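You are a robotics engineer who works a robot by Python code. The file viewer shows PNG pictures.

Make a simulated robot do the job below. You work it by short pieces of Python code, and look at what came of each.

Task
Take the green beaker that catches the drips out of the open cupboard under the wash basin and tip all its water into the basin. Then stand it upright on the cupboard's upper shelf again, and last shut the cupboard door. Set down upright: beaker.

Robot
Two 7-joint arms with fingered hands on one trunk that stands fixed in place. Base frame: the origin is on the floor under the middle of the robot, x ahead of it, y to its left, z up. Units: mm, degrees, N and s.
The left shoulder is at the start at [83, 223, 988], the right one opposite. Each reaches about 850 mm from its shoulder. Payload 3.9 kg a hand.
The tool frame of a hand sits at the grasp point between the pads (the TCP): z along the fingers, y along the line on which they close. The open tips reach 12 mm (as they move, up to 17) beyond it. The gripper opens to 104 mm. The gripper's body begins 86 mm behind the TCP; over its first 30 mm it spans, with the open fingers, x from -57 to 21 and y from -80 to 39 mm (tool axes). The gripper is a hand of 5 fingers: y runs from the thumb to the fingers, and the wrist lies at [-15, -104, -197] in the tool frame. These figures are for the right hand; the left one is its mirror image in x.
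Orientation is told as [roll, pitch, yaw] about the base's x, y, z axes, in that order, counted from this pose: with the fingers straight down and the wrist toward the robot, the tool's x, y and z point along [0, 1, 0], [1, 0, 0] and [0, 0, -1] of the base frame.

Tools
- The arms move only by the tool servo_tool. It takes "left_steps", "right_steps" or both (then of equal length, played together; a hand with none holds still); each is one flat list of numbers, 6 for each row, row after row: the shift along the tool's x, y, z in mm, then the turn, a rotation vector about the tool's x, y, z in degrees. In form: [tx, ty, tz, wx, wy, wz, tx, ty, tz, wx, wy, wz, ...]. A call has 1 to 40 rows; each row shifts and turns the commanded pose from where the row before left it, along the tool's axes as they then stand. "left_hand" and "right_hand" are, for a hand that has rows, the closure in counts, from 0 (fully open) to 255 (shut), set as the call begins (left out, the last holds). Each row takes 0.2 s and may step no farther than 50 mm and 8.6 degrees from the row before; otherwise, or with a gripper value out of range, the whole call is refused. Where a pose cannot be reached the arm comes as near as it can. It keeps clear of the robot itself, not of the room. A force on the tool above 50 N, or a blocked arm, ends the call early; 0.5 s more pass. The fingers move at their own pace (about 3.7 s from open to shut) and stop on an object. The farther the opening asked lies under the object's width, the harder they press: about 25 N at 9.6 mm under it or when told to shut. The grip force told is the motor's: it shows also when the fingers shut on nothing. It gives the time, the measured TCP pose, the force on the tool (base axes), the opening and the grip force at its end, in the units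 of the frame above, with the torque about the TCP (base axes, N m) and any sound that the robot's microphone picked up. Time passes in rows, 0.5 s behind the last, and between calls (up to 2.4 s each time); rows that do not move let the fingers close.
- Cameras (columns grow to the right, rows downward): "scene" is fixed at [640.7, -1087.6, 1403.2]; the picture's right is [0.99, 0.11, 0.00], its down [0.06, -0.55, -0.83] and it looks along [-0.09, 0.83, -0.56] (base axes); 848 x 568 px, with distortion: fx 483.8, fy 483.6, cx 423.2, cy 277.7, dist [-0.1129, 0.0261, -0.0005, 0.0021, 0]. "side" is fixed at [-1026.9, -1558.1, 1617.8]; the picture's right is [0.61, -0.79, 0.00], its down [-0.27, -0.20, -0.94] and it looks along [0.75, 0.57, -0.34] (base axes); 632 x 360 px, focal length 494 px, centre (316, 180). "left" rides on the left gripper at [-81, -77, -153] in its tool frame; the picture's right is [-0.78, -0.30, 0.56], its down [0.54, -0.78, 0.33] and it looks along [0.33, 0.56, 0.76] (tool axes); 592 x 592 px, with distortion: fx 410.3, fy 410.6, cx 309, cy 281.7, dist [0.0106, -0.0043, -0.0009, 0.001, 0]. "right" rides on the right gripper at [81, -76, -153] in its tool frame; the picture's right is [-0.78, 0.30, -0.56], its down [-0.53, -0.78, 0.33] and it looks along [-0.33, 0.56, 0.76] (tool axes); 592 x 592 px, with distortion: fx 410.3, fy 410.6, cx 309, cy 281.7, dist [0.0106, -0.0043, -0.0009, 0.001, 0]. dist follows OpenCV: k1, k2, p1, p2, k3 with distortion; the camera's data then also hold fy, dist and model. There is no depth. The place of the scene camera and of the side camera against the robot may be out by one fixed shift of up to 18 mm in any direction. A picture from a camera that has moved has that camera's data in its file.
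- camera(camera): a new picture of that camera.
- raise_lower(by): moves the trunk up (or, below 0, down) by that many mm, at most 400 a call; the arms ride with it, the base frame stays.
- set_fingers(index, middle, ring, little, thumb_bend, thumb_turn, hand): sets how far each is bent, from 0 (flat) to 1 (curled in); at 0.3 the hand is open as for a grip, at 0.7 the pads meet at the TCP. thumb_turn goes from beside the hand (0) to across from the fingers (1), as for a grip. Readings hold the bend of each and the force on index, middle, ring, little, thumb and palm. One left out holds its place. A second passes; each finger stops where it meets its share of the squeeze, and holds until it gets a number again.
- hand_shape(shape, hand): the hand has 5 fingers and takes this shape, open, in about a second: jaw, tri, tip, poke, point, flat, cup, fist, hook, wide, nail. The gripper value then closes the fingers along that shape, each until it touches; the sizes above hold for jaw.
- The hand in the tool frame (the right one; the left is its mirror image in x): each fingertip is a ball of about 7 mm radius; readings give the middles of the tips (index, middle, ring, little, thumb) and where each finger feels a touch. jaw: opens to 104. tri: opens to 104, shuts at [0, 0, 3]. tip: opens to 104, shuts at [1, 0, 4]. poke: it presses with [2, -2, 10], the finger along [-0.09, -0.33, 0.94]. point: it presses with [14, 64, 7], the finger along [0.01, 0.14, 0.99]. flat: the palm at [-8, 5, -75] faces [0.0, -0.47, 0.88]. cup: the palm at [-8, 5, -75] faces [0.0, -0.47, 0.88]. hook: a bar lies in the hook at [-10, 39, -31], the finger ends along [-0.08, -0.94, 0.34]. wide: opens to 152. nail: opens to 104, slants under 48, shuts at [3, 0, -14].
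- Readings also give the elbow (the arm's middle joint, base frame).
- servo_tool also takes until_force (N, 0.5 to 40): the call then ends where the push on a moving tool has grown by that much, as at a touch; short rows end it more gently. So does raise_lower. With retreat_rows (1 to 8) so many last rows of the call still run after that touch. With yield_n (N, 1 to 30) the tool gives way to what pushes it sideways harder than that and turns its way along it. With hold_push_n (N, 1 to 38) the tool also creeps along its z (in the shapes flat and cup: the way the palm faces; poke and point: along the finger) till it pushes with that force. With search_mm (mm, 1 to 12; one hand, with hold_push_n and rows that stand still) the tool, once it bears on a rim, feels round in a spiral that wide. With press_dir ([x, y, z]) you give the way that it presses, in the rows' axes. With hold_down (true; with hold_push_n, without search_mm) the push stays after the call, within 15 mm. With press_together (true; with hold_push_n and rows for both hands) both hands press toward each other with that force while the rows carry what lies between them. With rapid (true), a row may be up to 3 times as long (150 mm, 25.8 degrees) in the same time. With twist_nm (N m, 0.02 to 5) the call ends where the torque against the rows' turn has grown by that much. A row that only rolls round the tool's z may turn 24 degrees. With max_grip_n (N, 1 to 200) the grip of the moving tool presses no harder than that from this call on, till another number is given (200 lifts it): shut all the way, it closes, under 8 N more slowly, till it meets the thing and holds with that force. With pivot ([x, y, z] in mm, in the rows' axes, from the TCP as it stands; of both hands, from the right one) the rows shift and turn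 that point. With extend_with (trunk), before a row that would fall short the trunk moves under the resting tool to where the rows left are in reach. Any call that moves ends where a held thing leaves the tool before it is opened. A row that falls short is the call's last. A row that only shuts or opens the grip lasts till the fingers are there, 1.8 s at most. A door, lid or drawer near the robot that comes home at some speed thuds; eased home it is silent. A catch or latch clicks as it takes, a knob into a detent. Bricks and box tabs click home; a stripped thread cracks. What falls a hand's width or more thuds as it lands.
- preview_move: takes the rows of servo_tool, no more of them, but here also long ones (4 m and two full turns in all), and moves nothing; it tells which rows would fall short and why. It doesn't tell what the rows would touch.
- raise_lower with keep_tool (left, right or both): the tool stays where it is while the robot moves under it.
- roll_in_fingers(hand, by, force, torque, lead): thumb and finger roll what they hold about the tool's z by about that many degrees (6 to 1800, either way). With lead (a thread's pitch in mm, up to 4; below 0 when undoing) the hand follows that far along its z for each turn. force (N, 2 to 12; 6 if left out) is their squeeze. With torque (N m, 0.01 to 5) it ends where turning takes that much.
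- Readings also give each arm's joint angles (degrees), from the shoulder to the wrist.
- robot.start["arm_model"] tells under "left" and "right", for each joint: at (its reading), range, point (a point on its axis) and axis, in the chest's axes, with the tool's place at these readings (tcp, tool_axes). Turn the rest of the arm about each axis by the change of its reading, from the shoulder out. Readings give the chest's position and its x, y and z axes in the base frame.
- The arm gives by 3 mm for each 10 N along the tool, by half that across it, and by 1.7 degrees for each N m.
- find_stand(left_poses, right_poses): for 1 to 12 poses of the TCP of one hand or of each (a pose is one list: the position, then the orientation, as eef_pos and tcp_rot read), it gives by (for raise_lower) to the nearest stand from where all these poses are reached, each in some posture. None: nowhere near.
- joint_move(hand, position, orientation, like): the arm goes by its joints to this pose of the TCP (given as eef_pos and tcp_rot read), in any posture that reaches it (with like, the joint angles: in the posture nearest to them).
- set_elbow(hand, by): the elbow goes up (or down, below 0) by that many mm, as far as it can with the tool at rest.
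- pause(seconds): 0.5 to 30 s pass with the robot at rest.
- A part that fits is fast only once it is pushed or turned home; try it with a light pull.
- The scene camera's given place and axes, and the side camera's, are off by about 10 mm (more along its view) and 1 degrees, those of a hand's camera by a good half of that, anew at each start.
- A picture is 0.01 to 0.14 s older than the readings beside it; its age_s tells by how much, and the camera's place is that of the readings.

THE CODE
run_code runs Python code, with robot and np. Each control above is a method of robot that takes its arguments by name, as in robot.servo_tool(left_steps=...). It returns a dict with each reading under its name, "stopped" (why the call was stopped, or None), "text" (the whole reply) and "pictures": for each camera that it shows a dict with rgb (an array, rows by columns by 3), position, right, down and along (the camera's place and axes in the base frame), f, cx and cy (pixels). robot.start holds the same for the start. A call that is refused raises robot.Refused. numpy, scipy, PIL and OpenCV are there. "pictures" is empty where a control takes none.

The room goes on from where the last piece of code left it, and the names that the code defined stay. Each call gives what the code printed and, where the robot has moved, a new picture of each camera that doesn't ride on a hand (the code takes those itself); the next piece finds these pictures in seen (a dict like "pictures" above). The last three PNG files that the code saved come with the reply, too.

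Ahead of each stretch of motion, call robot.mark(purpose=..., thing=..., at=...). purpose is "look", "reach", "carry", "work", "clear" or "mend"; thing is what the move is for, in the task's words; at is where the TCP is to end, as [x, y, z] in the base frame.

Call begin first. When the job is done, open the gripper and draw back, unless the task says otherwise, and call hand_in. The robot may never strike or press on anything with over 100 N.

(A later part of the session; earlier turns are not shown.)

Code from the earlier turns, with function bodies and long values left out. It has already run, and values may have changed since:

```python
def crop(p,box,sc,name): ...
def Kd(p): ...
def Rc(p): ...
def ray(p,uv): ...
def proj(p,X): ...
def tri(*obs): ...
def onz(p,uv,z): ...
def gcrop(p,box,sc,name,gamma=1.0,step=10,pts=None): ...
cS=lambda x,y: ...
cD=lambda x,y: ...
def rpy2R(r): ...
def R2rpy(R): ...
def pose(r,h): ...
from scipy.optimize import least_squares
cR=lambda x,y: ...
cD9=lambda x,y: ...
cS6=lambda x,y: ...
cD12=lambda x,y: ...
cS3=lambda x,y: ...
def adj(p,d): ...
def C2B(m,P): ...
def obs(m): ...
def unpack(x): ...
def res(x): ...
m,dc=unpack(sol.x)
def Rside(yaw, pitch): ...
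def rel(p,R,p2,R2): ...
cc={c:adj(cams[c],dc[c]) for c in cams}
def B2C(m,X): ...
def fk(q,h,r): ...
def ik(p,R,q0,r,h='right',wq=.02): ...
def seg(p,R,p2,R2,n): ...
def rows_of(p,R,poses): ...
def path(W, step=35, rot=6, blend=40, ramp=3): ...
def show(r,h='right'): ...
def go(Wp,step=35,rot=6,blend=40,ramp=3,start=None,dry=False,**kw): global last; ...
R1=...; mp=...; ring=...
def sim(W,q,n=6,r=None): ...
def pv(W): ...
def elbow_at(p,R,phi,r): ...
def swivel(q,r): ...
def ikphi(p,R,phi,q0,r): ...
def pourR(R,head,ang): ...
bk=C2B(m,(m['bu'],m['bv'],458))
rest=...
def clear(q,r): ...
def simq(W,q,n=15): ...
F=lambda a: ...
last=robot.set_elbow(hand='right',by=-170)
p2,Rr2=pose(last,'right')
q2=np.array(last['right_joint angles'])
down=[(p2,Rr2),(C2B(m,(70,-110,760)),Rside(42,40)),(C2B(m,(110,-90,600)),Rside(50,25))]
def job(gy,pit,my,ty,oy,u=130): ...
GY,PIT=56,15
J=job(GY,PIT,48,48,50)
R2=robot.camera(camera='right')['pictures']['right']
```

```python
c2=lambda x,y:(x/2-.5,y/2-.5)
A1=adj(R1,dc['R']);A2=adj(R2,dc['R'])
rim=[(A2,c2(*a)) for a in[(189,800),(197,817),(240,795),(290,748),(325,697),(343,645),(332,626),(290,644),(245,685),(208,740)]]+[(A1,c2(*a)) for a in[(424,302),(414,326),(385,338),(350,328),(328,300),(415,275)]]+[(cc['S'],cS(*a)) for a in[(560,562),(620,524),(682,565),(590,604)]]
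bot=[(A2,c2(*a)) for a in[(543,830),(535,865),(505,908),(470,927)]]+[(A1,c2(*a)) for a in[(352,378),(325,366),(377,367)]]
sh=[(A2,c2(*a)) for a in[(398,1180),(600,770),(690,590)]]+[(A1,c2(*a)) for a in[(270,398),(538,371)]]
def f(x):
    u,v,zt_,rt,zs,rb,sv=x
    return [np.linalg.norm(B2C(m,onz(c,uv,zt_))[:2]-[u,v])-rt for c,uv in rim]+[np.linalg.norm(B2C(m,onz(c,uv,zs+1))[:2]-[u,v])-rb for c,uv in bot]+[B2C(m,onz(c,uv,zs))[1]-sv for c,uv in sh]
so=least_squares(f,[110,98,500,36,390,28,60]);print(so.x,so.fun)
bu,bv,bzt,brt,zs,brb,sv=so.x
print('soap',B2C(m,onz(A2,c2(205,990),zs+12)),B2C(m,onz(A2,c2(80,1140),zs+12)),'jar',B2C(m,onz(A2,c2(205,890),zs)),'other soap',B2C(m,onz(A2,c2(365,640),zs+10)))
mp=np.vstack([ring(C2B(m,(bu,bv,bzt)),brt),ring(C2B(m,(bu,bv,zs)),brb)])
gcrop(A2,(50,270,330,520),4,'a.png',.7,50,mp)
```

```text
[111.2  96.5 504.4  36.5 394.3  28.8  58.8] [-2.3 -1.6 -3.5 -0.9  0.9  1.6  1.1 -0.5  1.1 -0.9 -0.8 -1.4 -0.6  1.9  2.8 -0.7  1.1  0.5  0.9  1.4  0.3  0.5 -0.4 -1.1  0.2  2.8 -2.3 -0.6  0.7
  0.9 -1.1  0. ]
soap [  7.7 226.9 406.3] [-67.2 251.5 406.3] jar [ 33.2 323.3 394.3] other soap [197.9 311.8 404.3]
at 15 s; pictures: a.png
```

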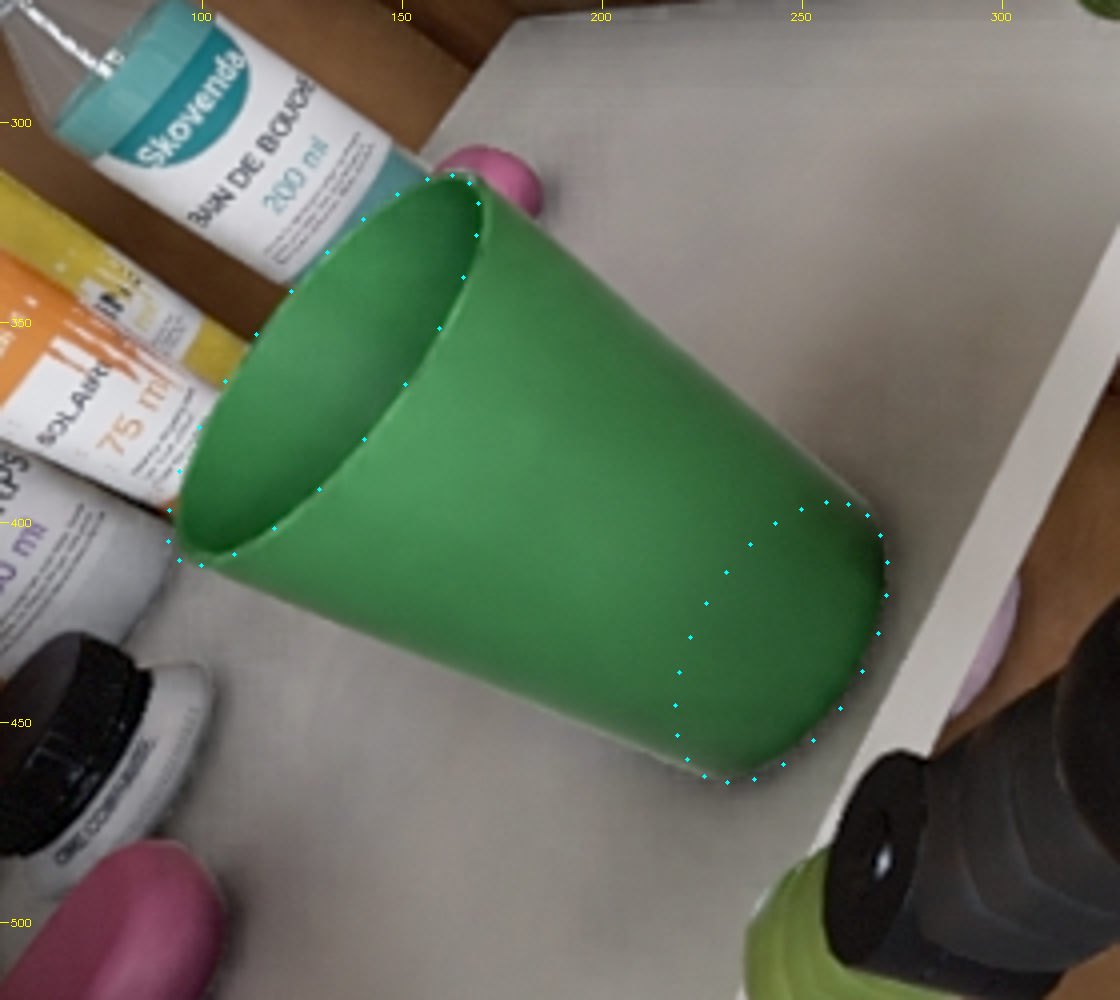

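```python
Rg=Rside(GY,PIT);zh=np.array([np.cos(np.radians(GY)),np.sin(np.radians(GY)),0])
bk=C2B(m,(bu,bv,464));G=bk+zh*7
robot.mark(purpose='reach',thing='green beaker',at=F(G))
r=go([(G-zh*70+[0,0,4],Rg),(G,Rg)],step=20,blend=20)
R3=robot.camera(camera='right')['pictures']['right']
gcrop(adj(R3,dc['R']),(0,0,592,592),2,'a.png',.7,50,mp)
```

```text
11 rows; every row is in reach
t 17.9 stopped None | cup frame [110.8 103.5 463.3]
  right_eef_pos [771.6, -223.9, 463.3]
  right_tcp_rot [74.9, 0.1, -34.3]
  right_force [-0.7, 0.1, 0.8]
  right_torque [0.02, -0.04, 0.04]
  right_gripper_width 103.5
  right_grip_force 0.0
  right_shape jaw
  right_bend [0.3, 0.3, 0.3, 0.3, 0.3, 0.97]
  right_finger forces [0.0, 0.0, 0.1, 0.1, 0.1, 0.1]
  right_fingertips [[5.8, 57.8, 2.7], [-10.9, 59.2, 4.3], [-27.9, 58.9, -0.5], [-42.8, 56.7, -18.9], [0.0, -58.1, 1.6]]
  right_joint angles [56.6, 33.2, -37.2, 68.4, -20.0, 2.1, 143.0]
  right_elbow [289.1, -393.8, 587.7]
  right joints allow a turn about the tool's z of [50.0, -50.0]
  trunk travel left (down, up) [-3.0, 388.0]
  chest position [120.4, -0.4, 847.7]
  chest axes [[0.8618, 0.0005, -0.5073], [0.0, 1.0, 0.0009], [0.5073, -0.0008, 0.8618]]
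at 18 s; pictures: scene, side, a.png
```

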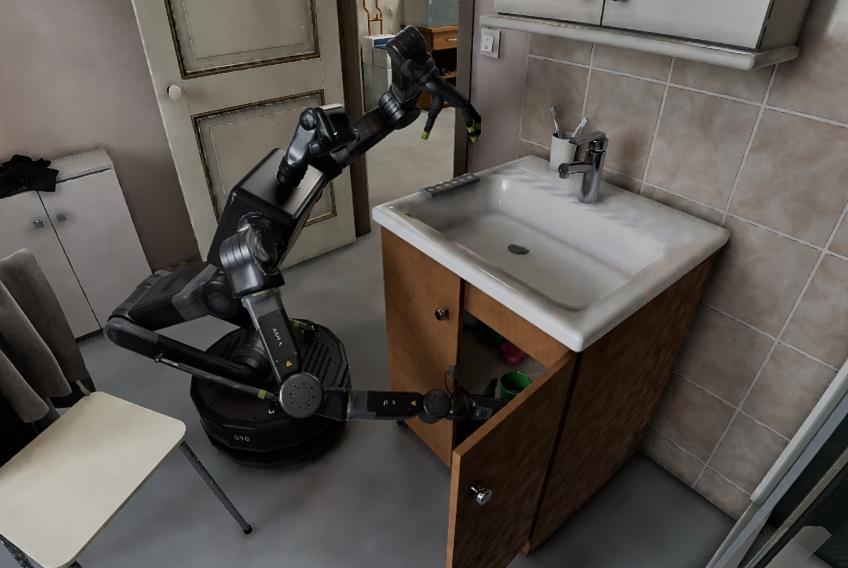

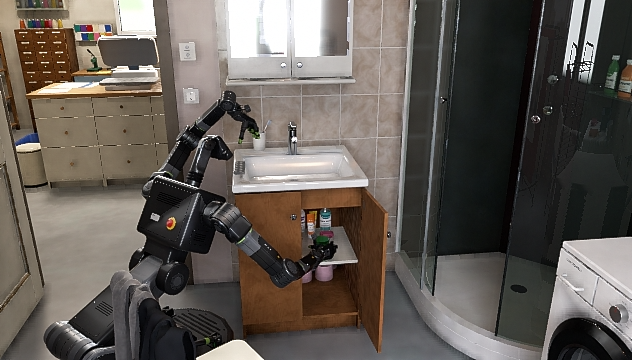

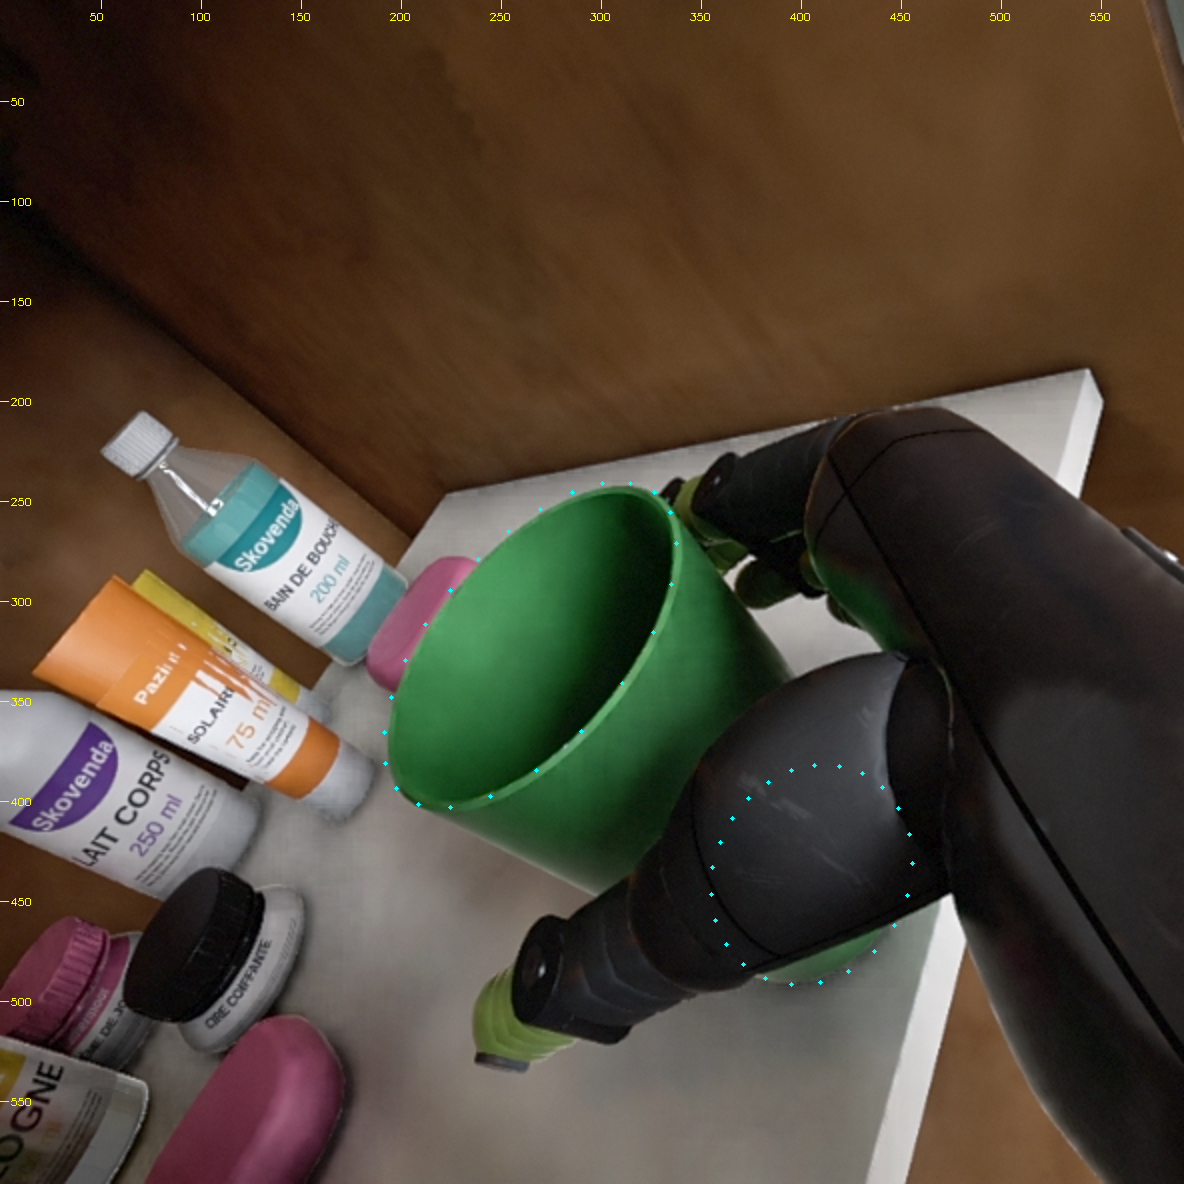

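```python
last=robot.servo_tool(right_steps=[0.]*12,right_hand=255,max_grip_n=15);show(last)
R4=robot.camera(camera='right')['pictures']['right']
gcrop(adj(R4,dc['R']),(0,0,592,592),2,'a.png',.7,50,mp)
pG,RG=pose(last,'right');mp_tool=(mp-pG)@RG
```

```text
t 20.4 stopped None | cup frame [110.3 102.7 463.9]
  right_eef_pos [770.6, -224.1, 463.9]
  right_tcp_rot [74.9, 0.1, -34.3]
  right_force [-1.1, 0.0, 0.0]
  right_mean force [-0.02, 0.18, -0.02]
  right_torque [-0.02, -0.02, 0.0]
  right_gripper_width 62.7
  right_grip_force 14.9
  right_shape jaw
  right_bend [0.44, 0.45, 0.45, 0.5, 0.47, 0.99]
  right_finger forces [8.9, 4.0, 2.0, 0.0, 15.0, 0.0]
  right_fingertips [[6.2, 39.6, 4.8], [-10.6, 39.7, 3.5], [-26.7, 39.2, 0.7], [-43.0, 36.1, -11.6], [-0.4, -38.3, 3.1]]
  right_touch [[5.2, 36.2, 3.9], [-11.6, 35.6, 3.6], [-27.6, 33.5, 0.1], None, [0.0, -33.4, 1.9]]
  right_joint angles [56.5, 33.3, -37.1, 68.6, -20.0, 2.0, 143.0]
  right_elbow [289.4, -392.3, 584.2]
  right joints allow a turn about the tool's z of [50.0, -50.0]
  trunk travel left (down, up) [-3.0, 388.0]
  chest position [120.3, -0.4, 847.7]
  chest axes [[0.8618, 0.0005, -0.5073], [0.0, 1.0, 0.0009], [0.5073, -0.0008, 0.8618]]
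at 20 s; pictures: scene, side, a.png
```

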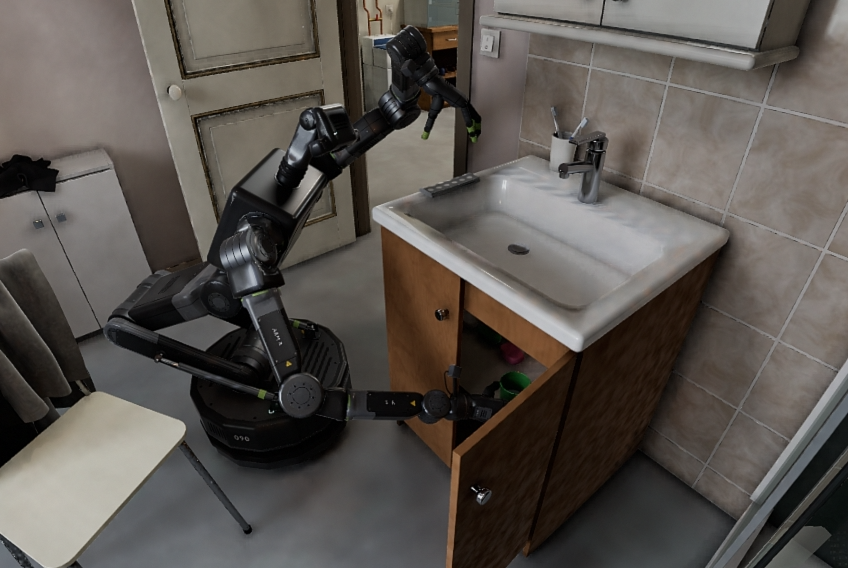

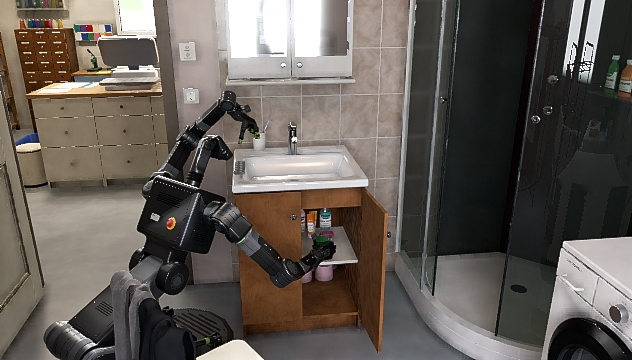

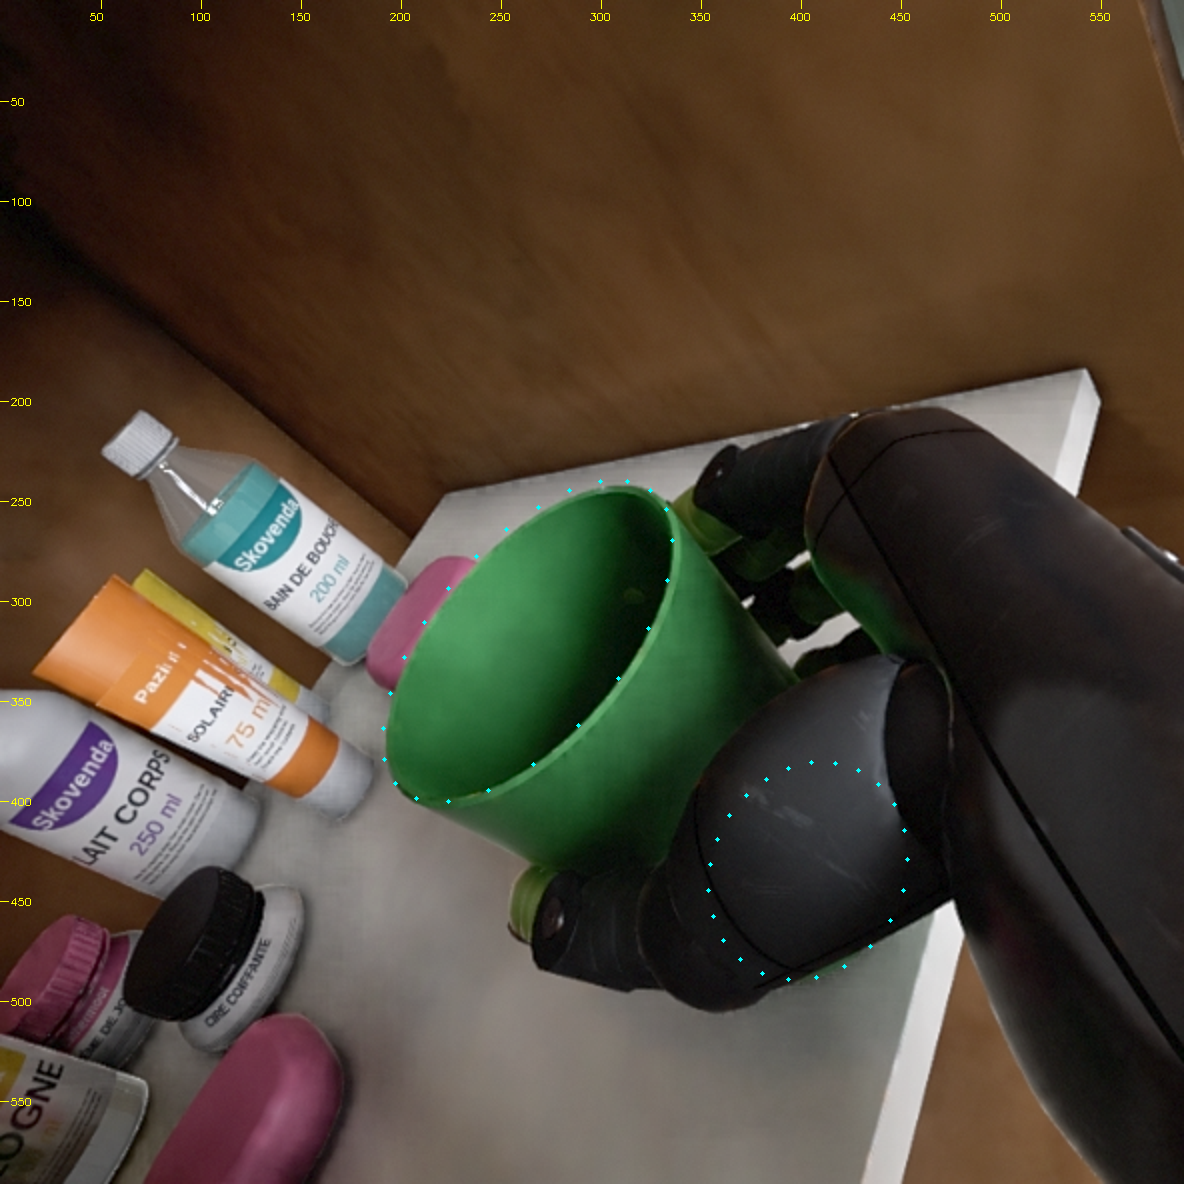

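```python
over=C2B(m,(100,165,955))
out1=[(pG+[0,0,28],Rg),(C2B(m,(125,-30,505)),Rside(50,PIT))]
up=[(C2B(m,(132,-85,540)),Rside(46,PIT)),(C2B(m,(140,-85,720)),Rside(44,PIT)),(C2B(m,(135,-85,965)),Rside(46,PIT)),(over,Rside(50,PIT))]
print(pv([(pG,RG)]+out1+up+J[-1:]))
robot.mark(purpose='carry',thing='green beaker',at=F(over))
r=go(out1,step=20,blend=18)
R5=robot.camera(camera='right')['pictures']['right']
p,R=pose(last,'right')
gcrop(adj(R5,dc['R']),(0,0,592,592),2,'a.png',.7,50,p+mp_tool@R.T)
print(pv([(p,R)]+up+J[-1:]))
```

```text
every row is in reach
11 rows; every row is in reach
t 22.9 stopped None | cup frame [125.5 -30.5 505.3]
  right_eef_pos [686.6, -328.5, 505.3]
  right_tcp_rot [74.9, 0.2, -39.6]
  right_force [0.0, 0.1, -1.9]
  right_torque [0.03, 0.02, 0.0]
  right_gripper_width 62.2
  right_grip_force 15.0
  right_shape jaw
  right_bend [0.44, 0.45, 0.45, 0.5, 0.48, 1.0]
  right_finger forces [8.2, 4.5, 2.1, 0.1, 14.5, 0.0]
  right_fingertips [[5.8, 40.6, 4.8], [-10.6, 39.7, 3.5], [-27.7, 40.5, -0.1], [-43.0, 36.1, -11.6], [-0.4, -38.3, 3.1]]
  right_touch [[5.7, 35.8, 4.2], [-10.8, 34.7, 4.3], [-26.7, 33.8, 0.4], None, [-0.5, -33.1, 1.7]]
  right_joint angles [36.1, 49.6, -22.0, 89.9, -14.2, -1.9, 144.5]
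  right_elbow [186.3, -468.3, 616.4]
  right joints allow a turn about the tool's z of [170.0, -90.0]
  trunk travel left (down, up) [-3.0, 388.0]
  chest position [120.1, -0.9, 847.7]
  chest axes [[0.8619, 0.0008, -0.507], [0.0, 1.0, 0.0015], [0.507, -0.0013, 0.8619]]
every row is in reach
at 23 s; pictures: scene, side, a.png
```

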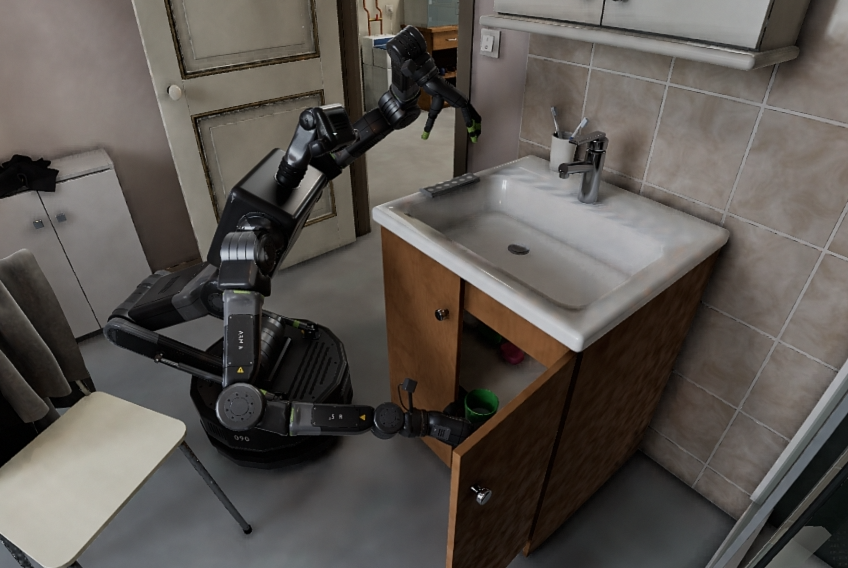

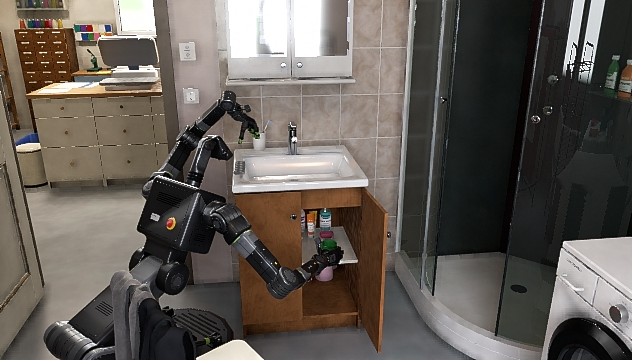

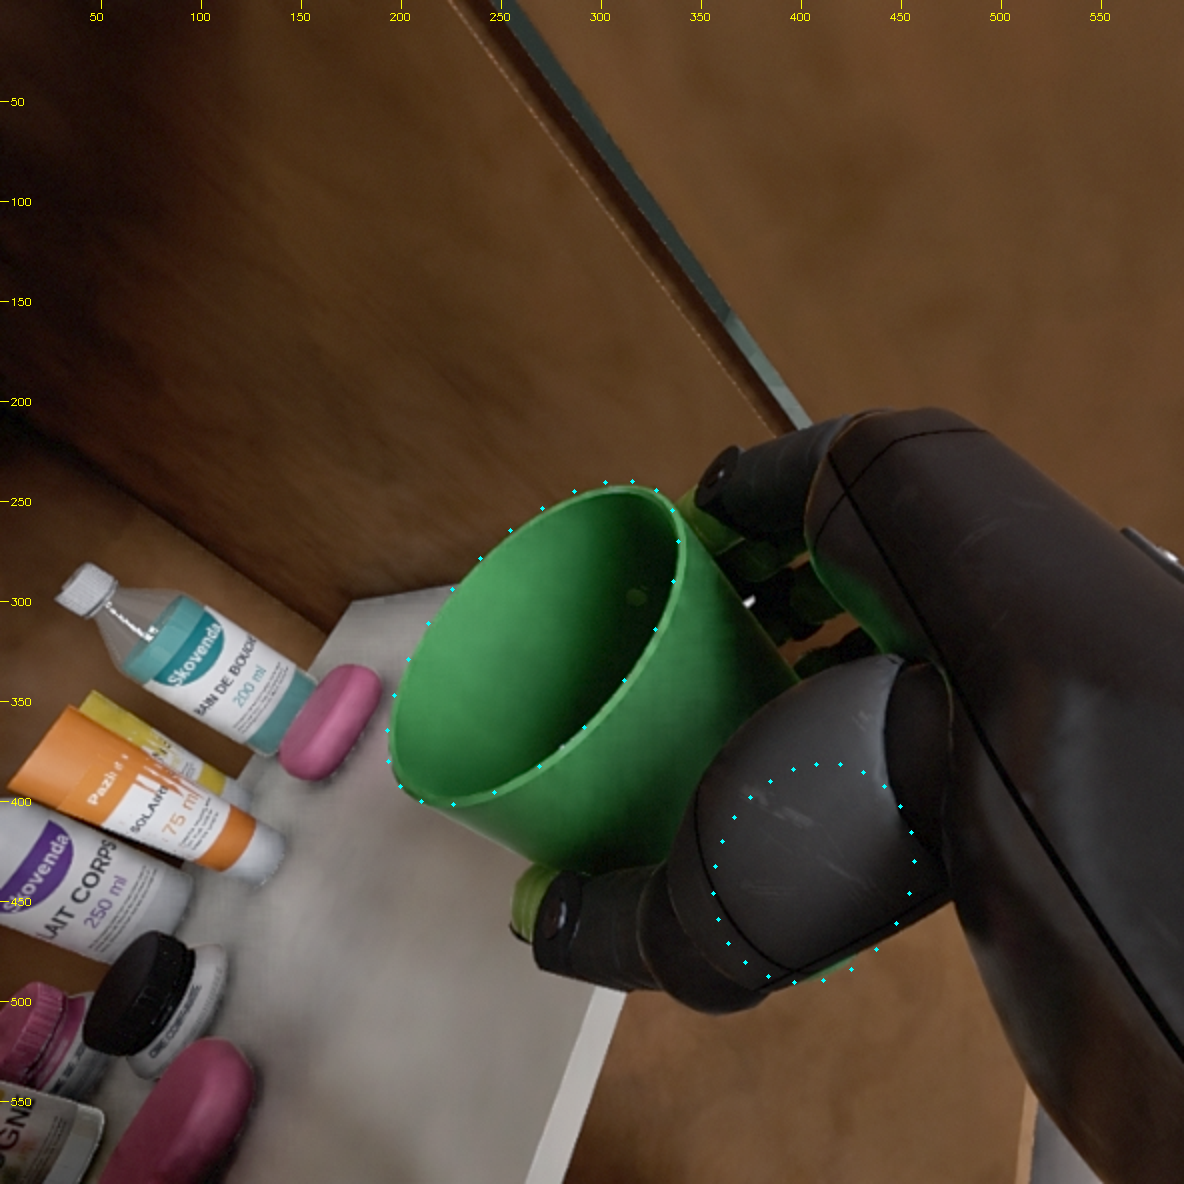

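```python
Ro=Rside(50,PIT);HEAD=4
pw=[(C2B(m,(100,172,925)),pourR(Ro,HEAD,45)),(C2B(m,(98,175,915)),pourR(Ro,HEAD,90)),(C2B(m,(92,180,918)),pourR(Ro,HEAD,128))]
for p,R in pw:print('wrist',B2C(m,p+R@[-15,-104,-197]),'cam',B2C(m,p+R@[81,-76,-153]),'beaker low',(p+mp_tool@R.T)[:,2].min())
t=pv([pose(last,'right')]+up+pw+pw[1::-1]+up[::-1]+out1[::-1]);print(t)
if 'every row' in t:
    r=go(up,step=25,rot=5,blend=45,ramp=4)
    R6=robot.camera(camera='right')['pictures']['right']
    p,R=pose(last,'right')
    gcrop(adj(R6,dc['R']),(0,0,592,592),2,'a.png',.7,50,p+mp_tool@R.T)
    print(pv([(p,R)]+pw))
```

```text
wrist [-20.   -1.4 998.5] cam [ -35.6  100.2 1035.5] beaker low 858.5107789056354
wrist [-66.3  39.7 982.4] cam [-84.4 143.4 953.4] beaker low 882.9708036352231
wrist [-97.9  66.7 948.7] cam [-89.4 147.6 875.7] beaker low 867.8503890698269
every row is in reach
33 rows; every row is in reach
t 30.4 stopped None | cup frame [100.1 163.4 955.6]
  right_eef_pos [806.7, -174.2, 955.6]
  right_tcp_rot [75.5, -0.1, -40.5]
  right_force [0.8, 1.1, -1.7]
  right_torque [0.04, -0.03, 0.01]
  right_gripper_width 63.8
  right_grip_force 15.3
  right_shape jaw
  right_bend [0.44, 0.45, 0.45, 0.5, 0.47, 1.0]
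  right_finger forces [8.2, 4.4, 1.8, 0.1, 14.1, 0.1]
  right_fingertips [[5.1, 39.1, 3.8], [-10.6, 39.7, 3.5], [-27.7, 40.5, -0.1], [-43.0, 36.1, -11.6], [-0.4, -38.3, 3.1]]
  right_touch [[5.9, 35.8, 4.2], [-11.4, 34.9, 3.8], [-27.5, 33.9, 0.0], None, [-0.4, -32.7, 1.6]]
  right_joint angles [-22.4, 136.6, 64.2, 89.6, 51.2, -31.6, 148.4]
  right_elbow [354.8, -435.1, 974.7]
  right joints allow a turn about the tool's z of [60.0, -60.0]
  trunk travel left (down, up) [-3.0, 388.0]
  chest position [120.3, -0.6, 849.1]
  chest axes [[0.8611, 0.0005, -0.5084], [0.0, 1.0, 0.001], [0.5084, -0.0008, 0.8611]]
right hand would fall short: row 2, 3 (row 2: joint 2 at its end (1 is at the shoulder); short by 2.0 mm and 8.0 degrees; another posture of the arm reaches the last pose; with extend_with the robot looks for a place from which the rows are in reach)
at 30 s; pictures: scene, side, a.png
```

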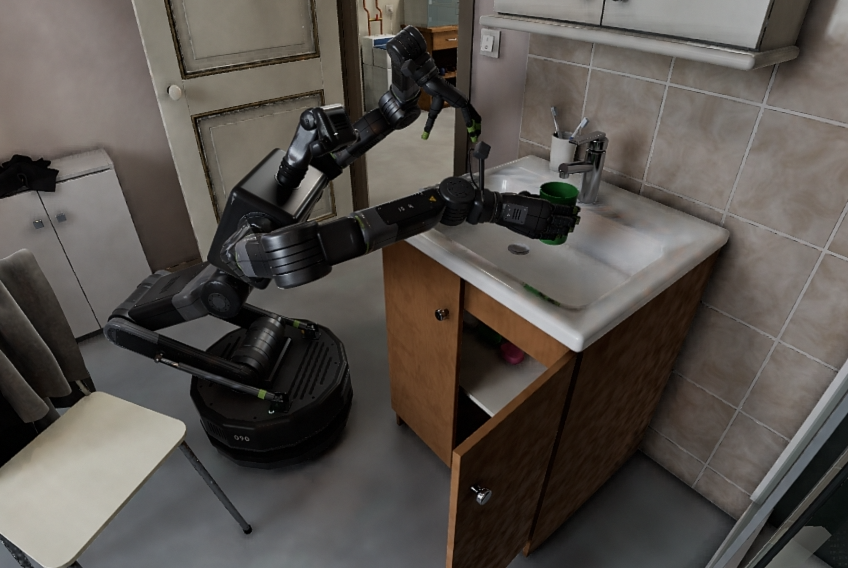

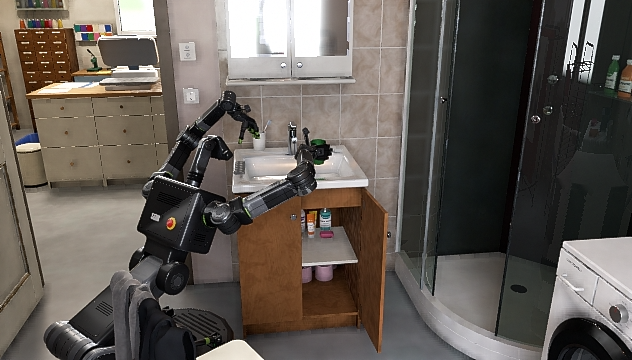

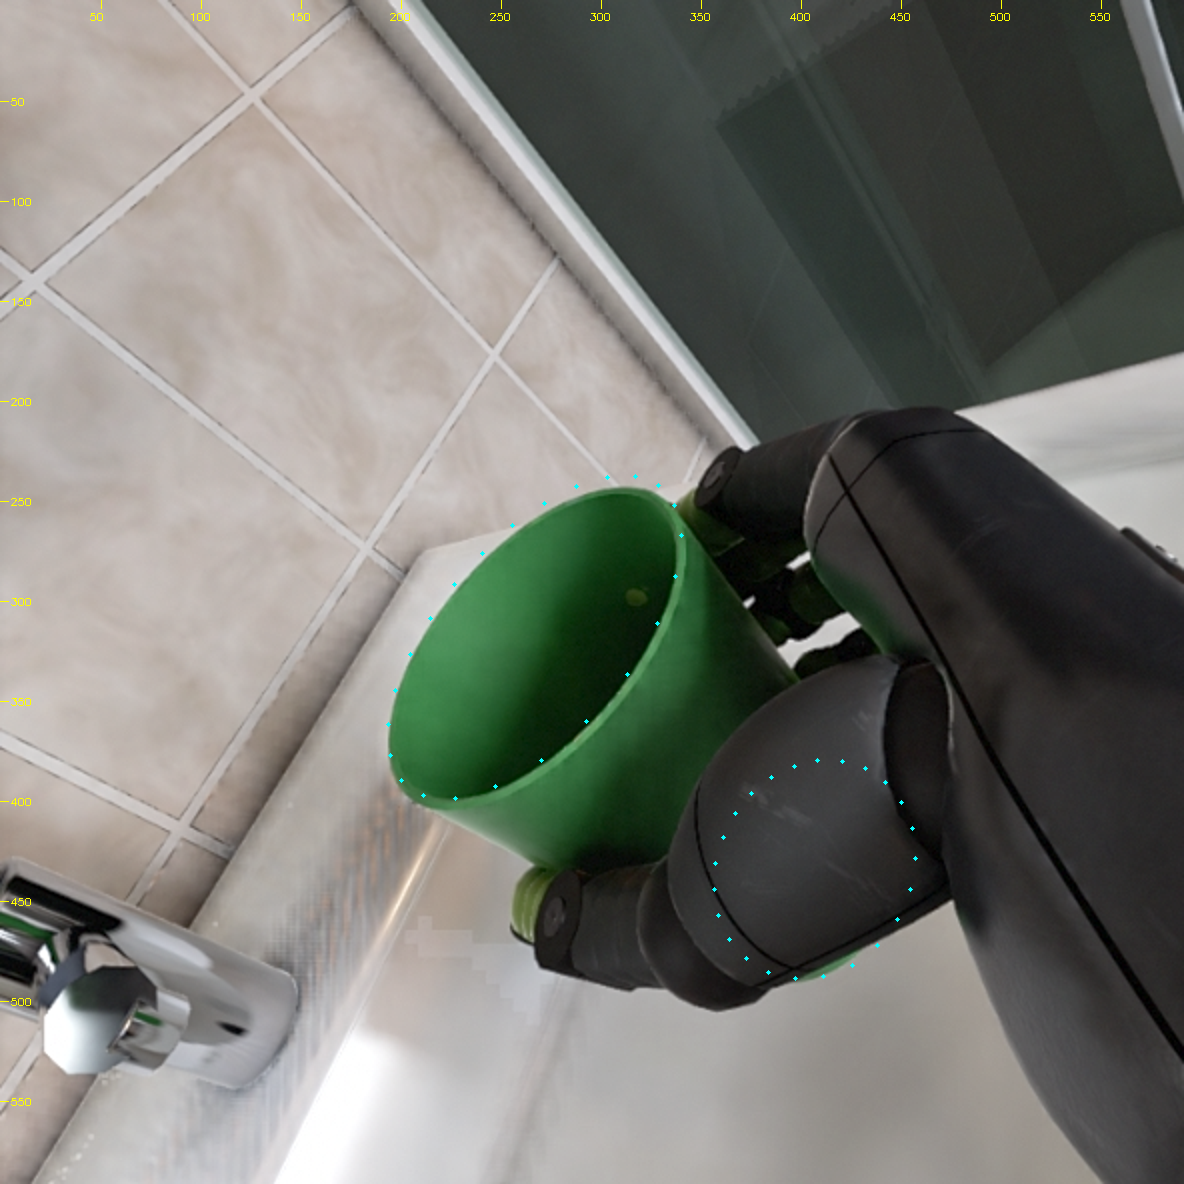

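```python
cur=pose(last,'right')
for HEAD,u,v in[(10,140,160),(12,130,165),(15,125,170),(8,150,160)]:
    pw=[(C2B(m,((100+u)/2,v,930)),pourR(Ro,HEAD,45)),(C2B(m,(u-5,v,922)),pourR(Ro,HEAD,90)),(C2B(m,(u,v,935)),pourR(Ro,HEAD,126))]
    print(HEAD,u,v,pv([cur]+pw+pw[1::-1]+up[::-1]+out1[::-1])[:150],simq([cur]+pw,np.array(last['right_joint angles'])))
    for p,R in pw:print('   wrist',B2C(m,p+R@[-15,-104,-197]),'cam',B2C(m,p+R@[81,-76,-153]),'beaker low',(p+mp_tool@R.T)[:,2].min())
```

```text
10 140 160 right hand would fall short: row 9, 10, 11 (row 9: joint 1, 7 at its end (1 is at the shoulder); short by 177.0 mm and 2.0 degrees; another posture of (array([-22.2, 147. ,  55.6,  90.2,  14.3, -48.1,  64. ]), np.float64(0.0005045077654933193))
   wrist [  2.5 -20.9 987.7] cam [ -18.    77.9 1029.8] beaker low 863.085226814954
   wrist [-17.6   3.4 967.1] cam [-44.9 106.9 945.3] beaker low 889.3081949570351
   wrist [-28.7  14.5 950.1] cam [-32.7 101.9 884.6] beaker low 884.769413369452
12 130 165 right hand would fall short: row 9, 10, 11 (row 9: joint 1, 7 at its end (1 is at the shoulder); short by 177.0 mm and 2.0 degrees; another posture of (array([-21. , 147. ,  53.2,  91.8,   9.7, -46.4,  69.7]), np.float64(0.0004365293625229101))
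   wrist [ -1.4 -18.2 982.4] cam [ -23.5   79.4 1026.2] beaker low 862.9861892958568
   wrist [-22.8   1.9 959.6] cam [-53.4 105.  940.2] beaker low 889.1666745725794
   wrist [-30.5  10.1 944. ] cam [-38.4  98.6 880.5] beaker low 884.6549209733769
15 125 170 right hand would fall short: row 9, 10, 11 (row 9: joint 1, 7 at its end (1 is at the shoulder); short by 177.0 mm and 2.0 degrees; another posture of (array([-19.2, 147. ,  48.6,  92.5,   0.8, -43. ,  80.4]), np.float64(0.0003383343871290053))
   wrist [ -2.  -16.5 974.3] cam [ -26.4   79.4 1020.7] beaker low 862.8782188342834
   wrist [-19.9  -2.  948.2] cam [-55.4 100.1 932.5] beaker low 889.0294389606916
   wrist [-22.2   2.1 934.7] cam [-36.2  92.  874.2] beaker low 884.5438950311262
8 150 160 right hand would fall short: row 9, 10, 11 (row 9: joint 1, 7 at its end (1 is at the shoulder); short by 177.0 mm and 2.0 degrees; another posture of (array([-26. , 147. ,  61.6,  87.3,  18.1, -50.6,  56.1]), np.float64(0.0006725483440734679))
   wrist [  6.5 -18.4 993. ] cam [ -12.4   81.3 1033.4] beaker low 863.2057731721063
   wrist [-11.9  10.2 974.6] cam [-36.1 113.9 950.4] beaker low 889.489545270149
   wrist [-26.2  24.5 956.1] cam [-26.5 110.4 888.7] beaker low 884.9161288546965
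at 30 s; pictures: scene, side
```

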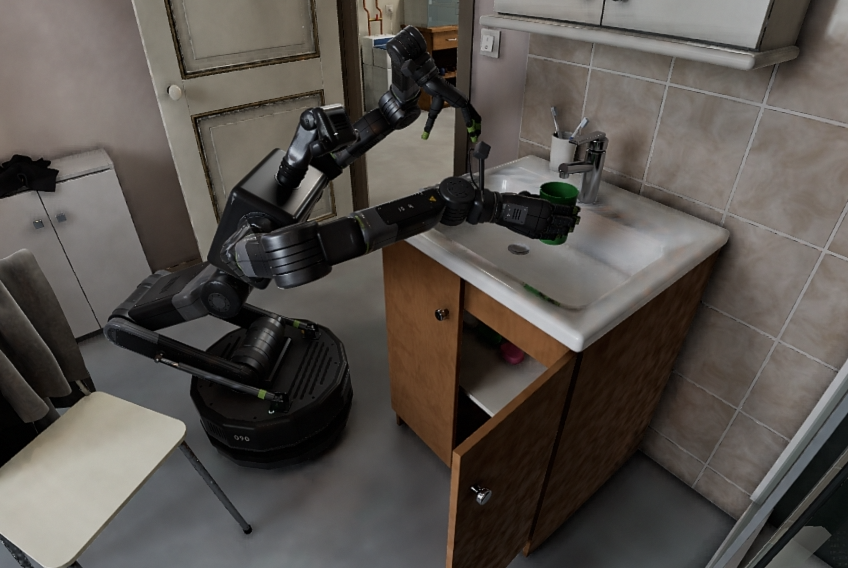

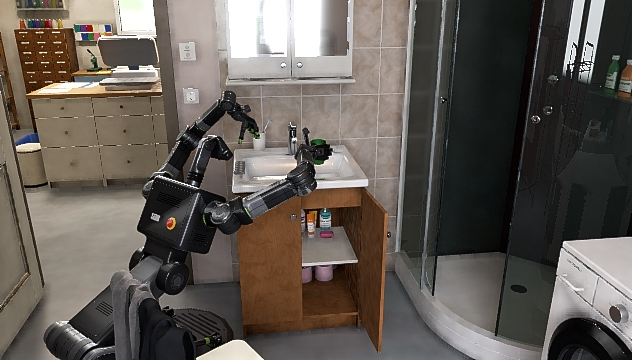

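```python
HEAD,u,v=11,148,162
def pourpose(a):
    P=[np.interp(a,[0,45,90,126],c) for c in([100,125,143,u],[163.4,v,v,v],[955.6,930,922,935])]
    return C2B(m,P),pourR(Ro,HEAD,a)
angs=list(np.cumsum([2,4,6,7,7,7,6,5,4]+[3.2]*15+[4,5,6,6,5,3,1]))
ps=[pourpose(a) for a in angs];ps+=[ps[-1]]*(40-len(ps))
rows=rows_of(*cur,ps)
t=robot.preview_move(right_steps=rows)['text'].split('\n')[0];print(angs[-1],t)
if 'every row' in t:
    robot.mark(purpose='work',thing='tip the green beaker\'s water into the basin',at=F(ps[-1][0]))
    last=robot.servo_tool(right_steps=rows);show(last)
    R7=robot.camera(camera='right')['pictures']['right'];L7=robot.camera(camera='left')['pictures']['left']
    p,R=pose(last,'right')
    gcrop(adj(R7,dc['R']),(0,0,592,592),2,'a.png',.7,50,p+mp_tool@R.T)
    gcrop(L7,(0,0,592,592),2,'b.png',.7,50)
```

```text
126.00000000000004 every row is in reach
t 38.5 stopped None | cup frame [147.6 164.1 934.8]
  right_eef_pos [840.6, -207.5, 934.8]
  right_tcp_rot [-63.9, -38.4, 46.9]
  right_force [-0.2, -0.2, 0.5]
  right_mean force [-0.18, -0.07, -0.49]
  right_torque [0.03, 0.0, -0.03]
  right_gripper_width 62.4
  right_grip_force 15.0
  right_shape jaw
  right_bend [0.45, 0.45, 0.46, 0.5, 0.47, 1.0]
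  right_finger forces [8.5, 4.7, 1.7, 0.0, 14.7, 0.0]
  right_fingertips [[5.9, 40.6, 4.0], [-10.6, 39.7, 3.5], [-27.2, 39.1, -0.6], [-43.0, 36.1, -11.6], [0.0, -39.6, 2.8]]
  right_touch [[5.6, 36.4, 2.6], [-10.0, 34.3, 4.0], [-27.3, 33.9, 0.1], None, [0.0, -34.2, 1.6]]
  right_joint angles [-27.3, 144.3, 63.2, 89.0, 12.5, -46.5, 58.2]
  right_elbow [389.6, -399.6, 970.8]
  right joints allow a turn about the tool's z of [30.0, -20.0]
  trunk travel left (down, up) [-3.0, 388.0]
  chest position [120.2, -0.4, 849.1]
  chest axes [[0.8612, 0.0003, -0.5083], [0.0, 1.0, 0.0007], [0.5083, -0.0006, 0.8612]]
at 39 s; pictures: scene, side, a.png, b.png
```

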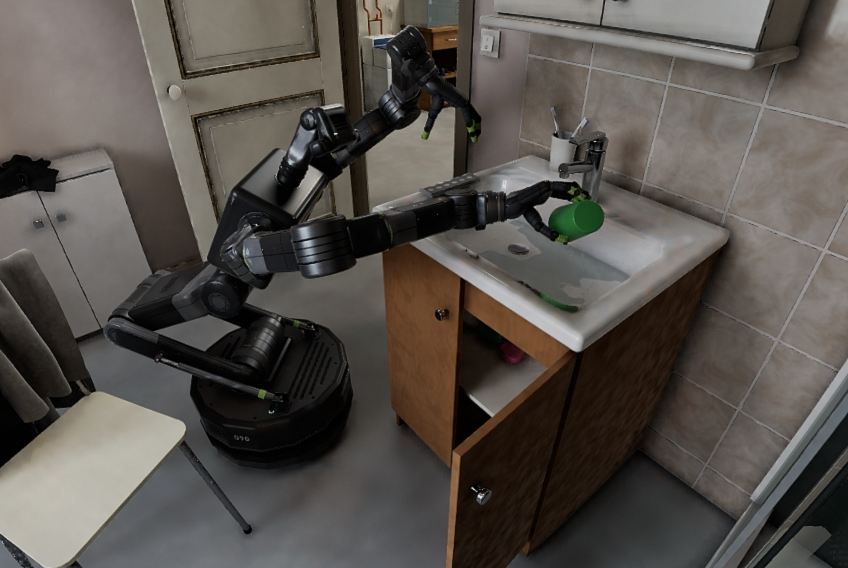

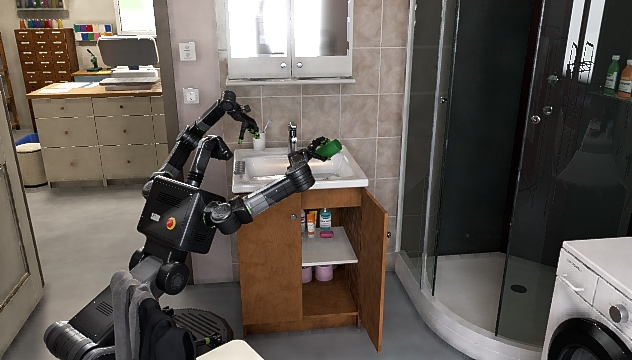

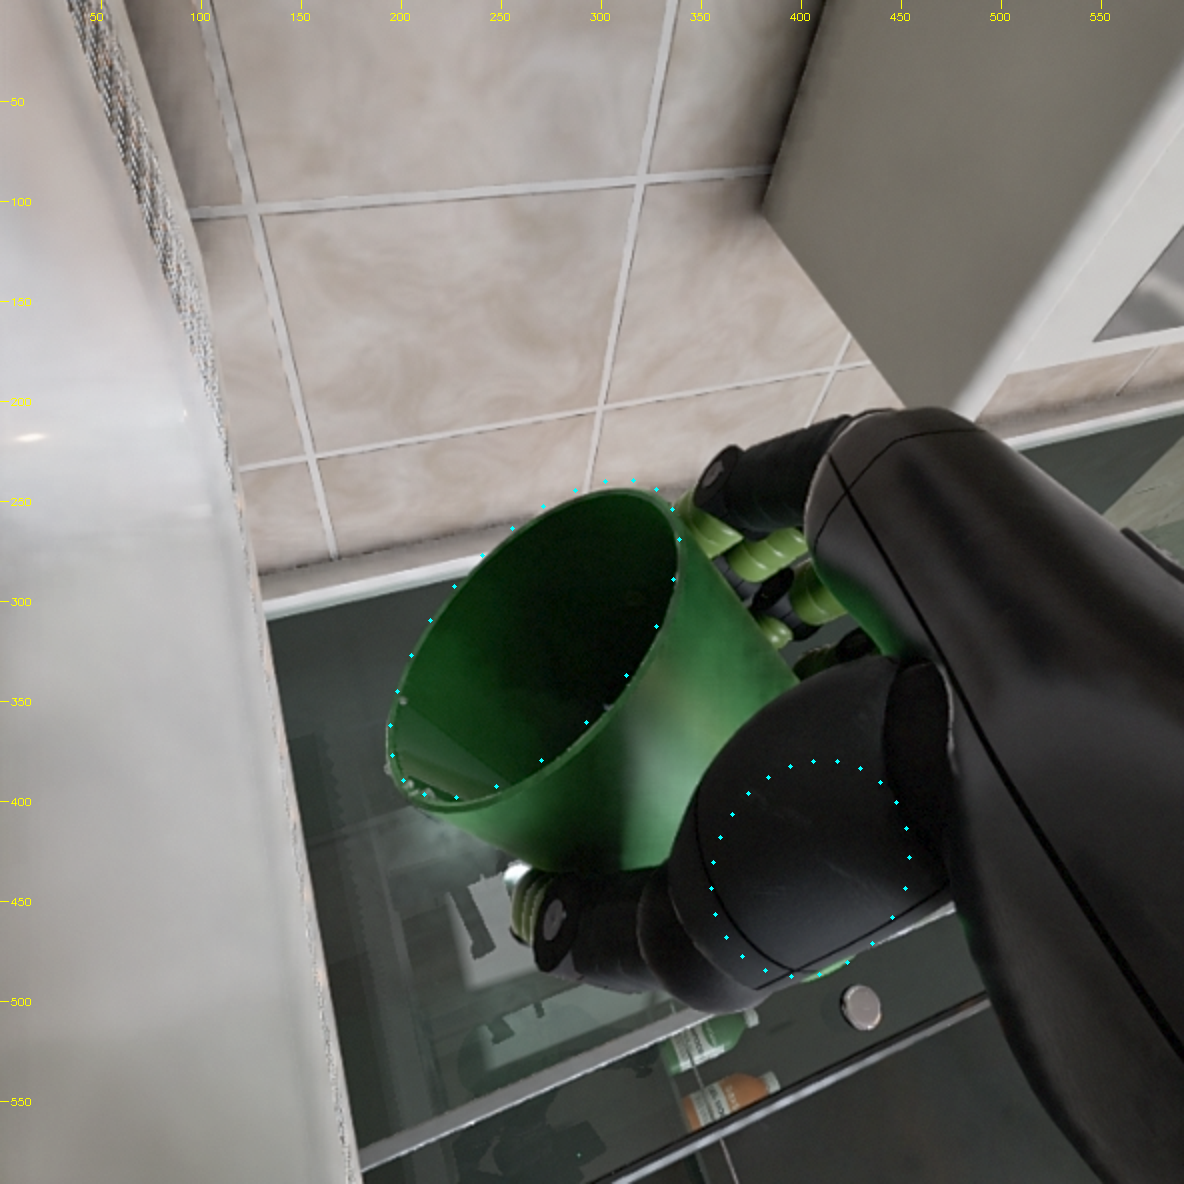

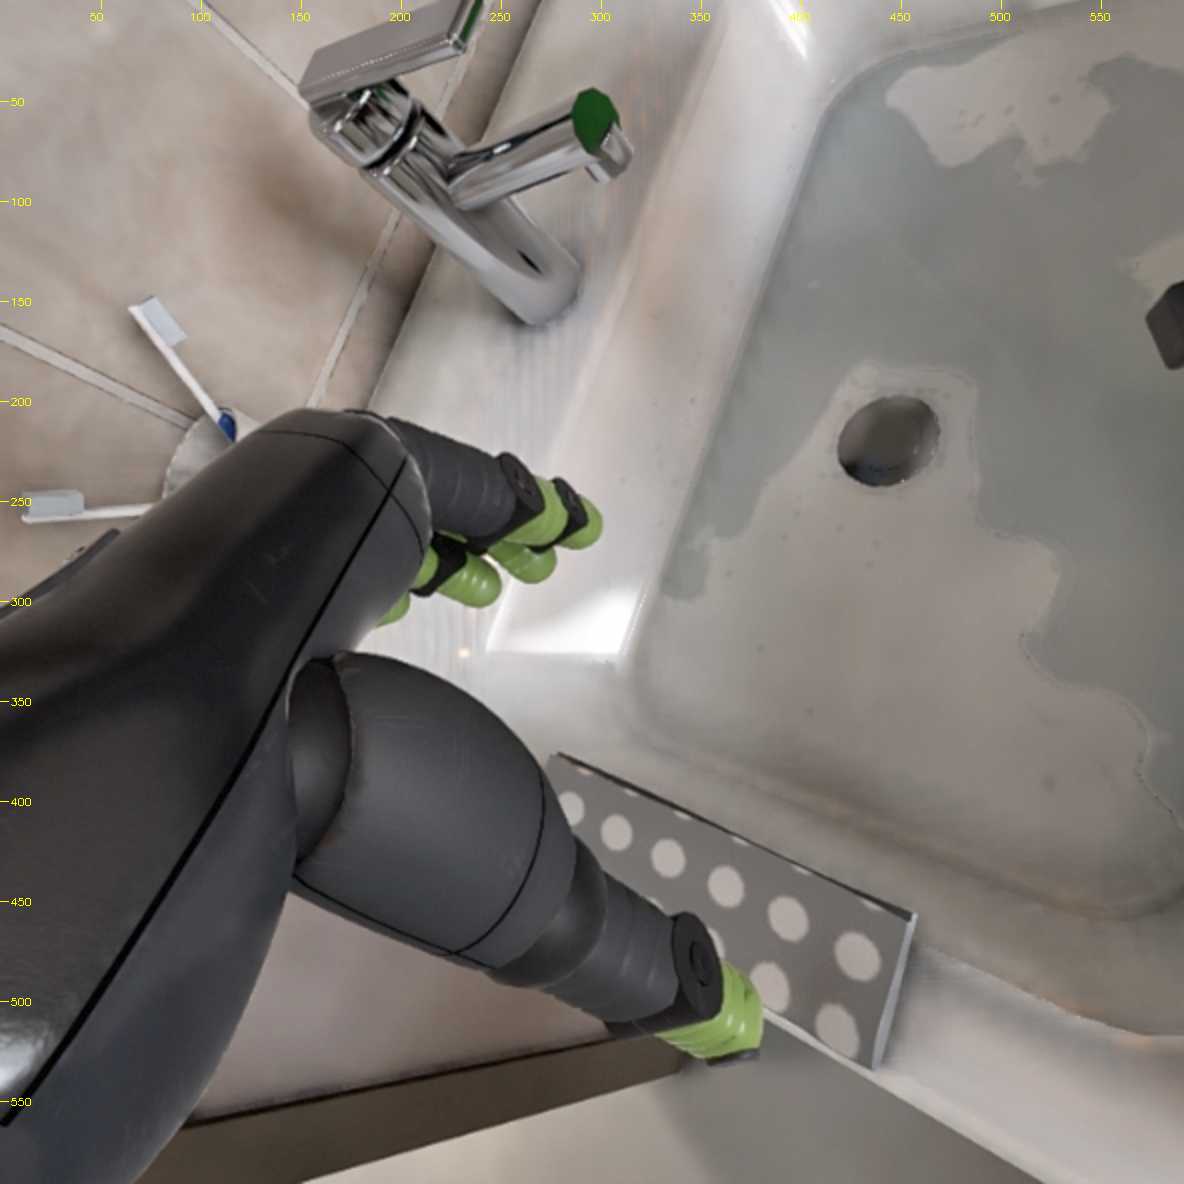

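```python
last=robot.pause(seconds=2);print(last['right_mean force'] if 'right_mean force' in last else last['right_force'])
R8=robot.camera(camera='right')['pictures']['right']
gcrop(R8,(150,220,400,470),4,'a.png',.6,50)
cur=pose(last,'right')
unp=[pourpose(90),(C2B(m,(135,140,950)),pourR(Ro,HEAD,45)),(C2B(m,(125,70,965)),Ro)]
put=[(C2B(m,(125,-30,505)),Rside(52,PIT)),(pG+zh*12+[0,0,22],Rg)]
for u in(110,135,165):
  for v in(-85,-115,-145):
    o=[]
    for yw in(38,46,54):
        W=[cur]+unp+[(C2B(m,(u,v,965)),Rside(yw,PIT)),(C2B(m,(u,v,720)),Rside(yw,PIT)),(C2B(m,(132,-85,560)),Rside(48,PIT))]+put
        t=pv(W);o.append('OK' if 'every row' in t else t[29:70])
    print(u,v,o)
```

```text
[0.15, 0.04, -0.56]
110 -85 ['row 5 (row 5: joint 7 at its end (1 is at', 'OK', 'OK']
110 -115 ['OK', 'OK', 'OK']
110 -145 ['OK', 'OK', 'row 8 (row 8: joint 1, 2 at its end (1 is']
135 -85 ['row 6, 7, 8 (row 6: joint 1, 7 at its end', 'row 5 (row 5: joint 7 at its end (1 is at', 'row 6, 7, 8 (row 6: joint 1, 7 at its end']
135 -115 ['OK', 'OK', 'row 8 (row 8: joint 1, 2 at its end (1 is']
135 -145 ['OK', 'OK', 'OK']
165 -85 ['row 6, 7, 8 (row 6: joint 1, 7 at its end', 'row 6, 7, 8 (row 6: joint 1, 7 at its end', 'row 5, 8 (row 5: joint 1 at its end (1 is']
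165 -115 ['OK', 'OK', 'OK']
165 -145 ['OK', 'OK', 'OK']
at 41 s; pictures: scene, side, a.png
```

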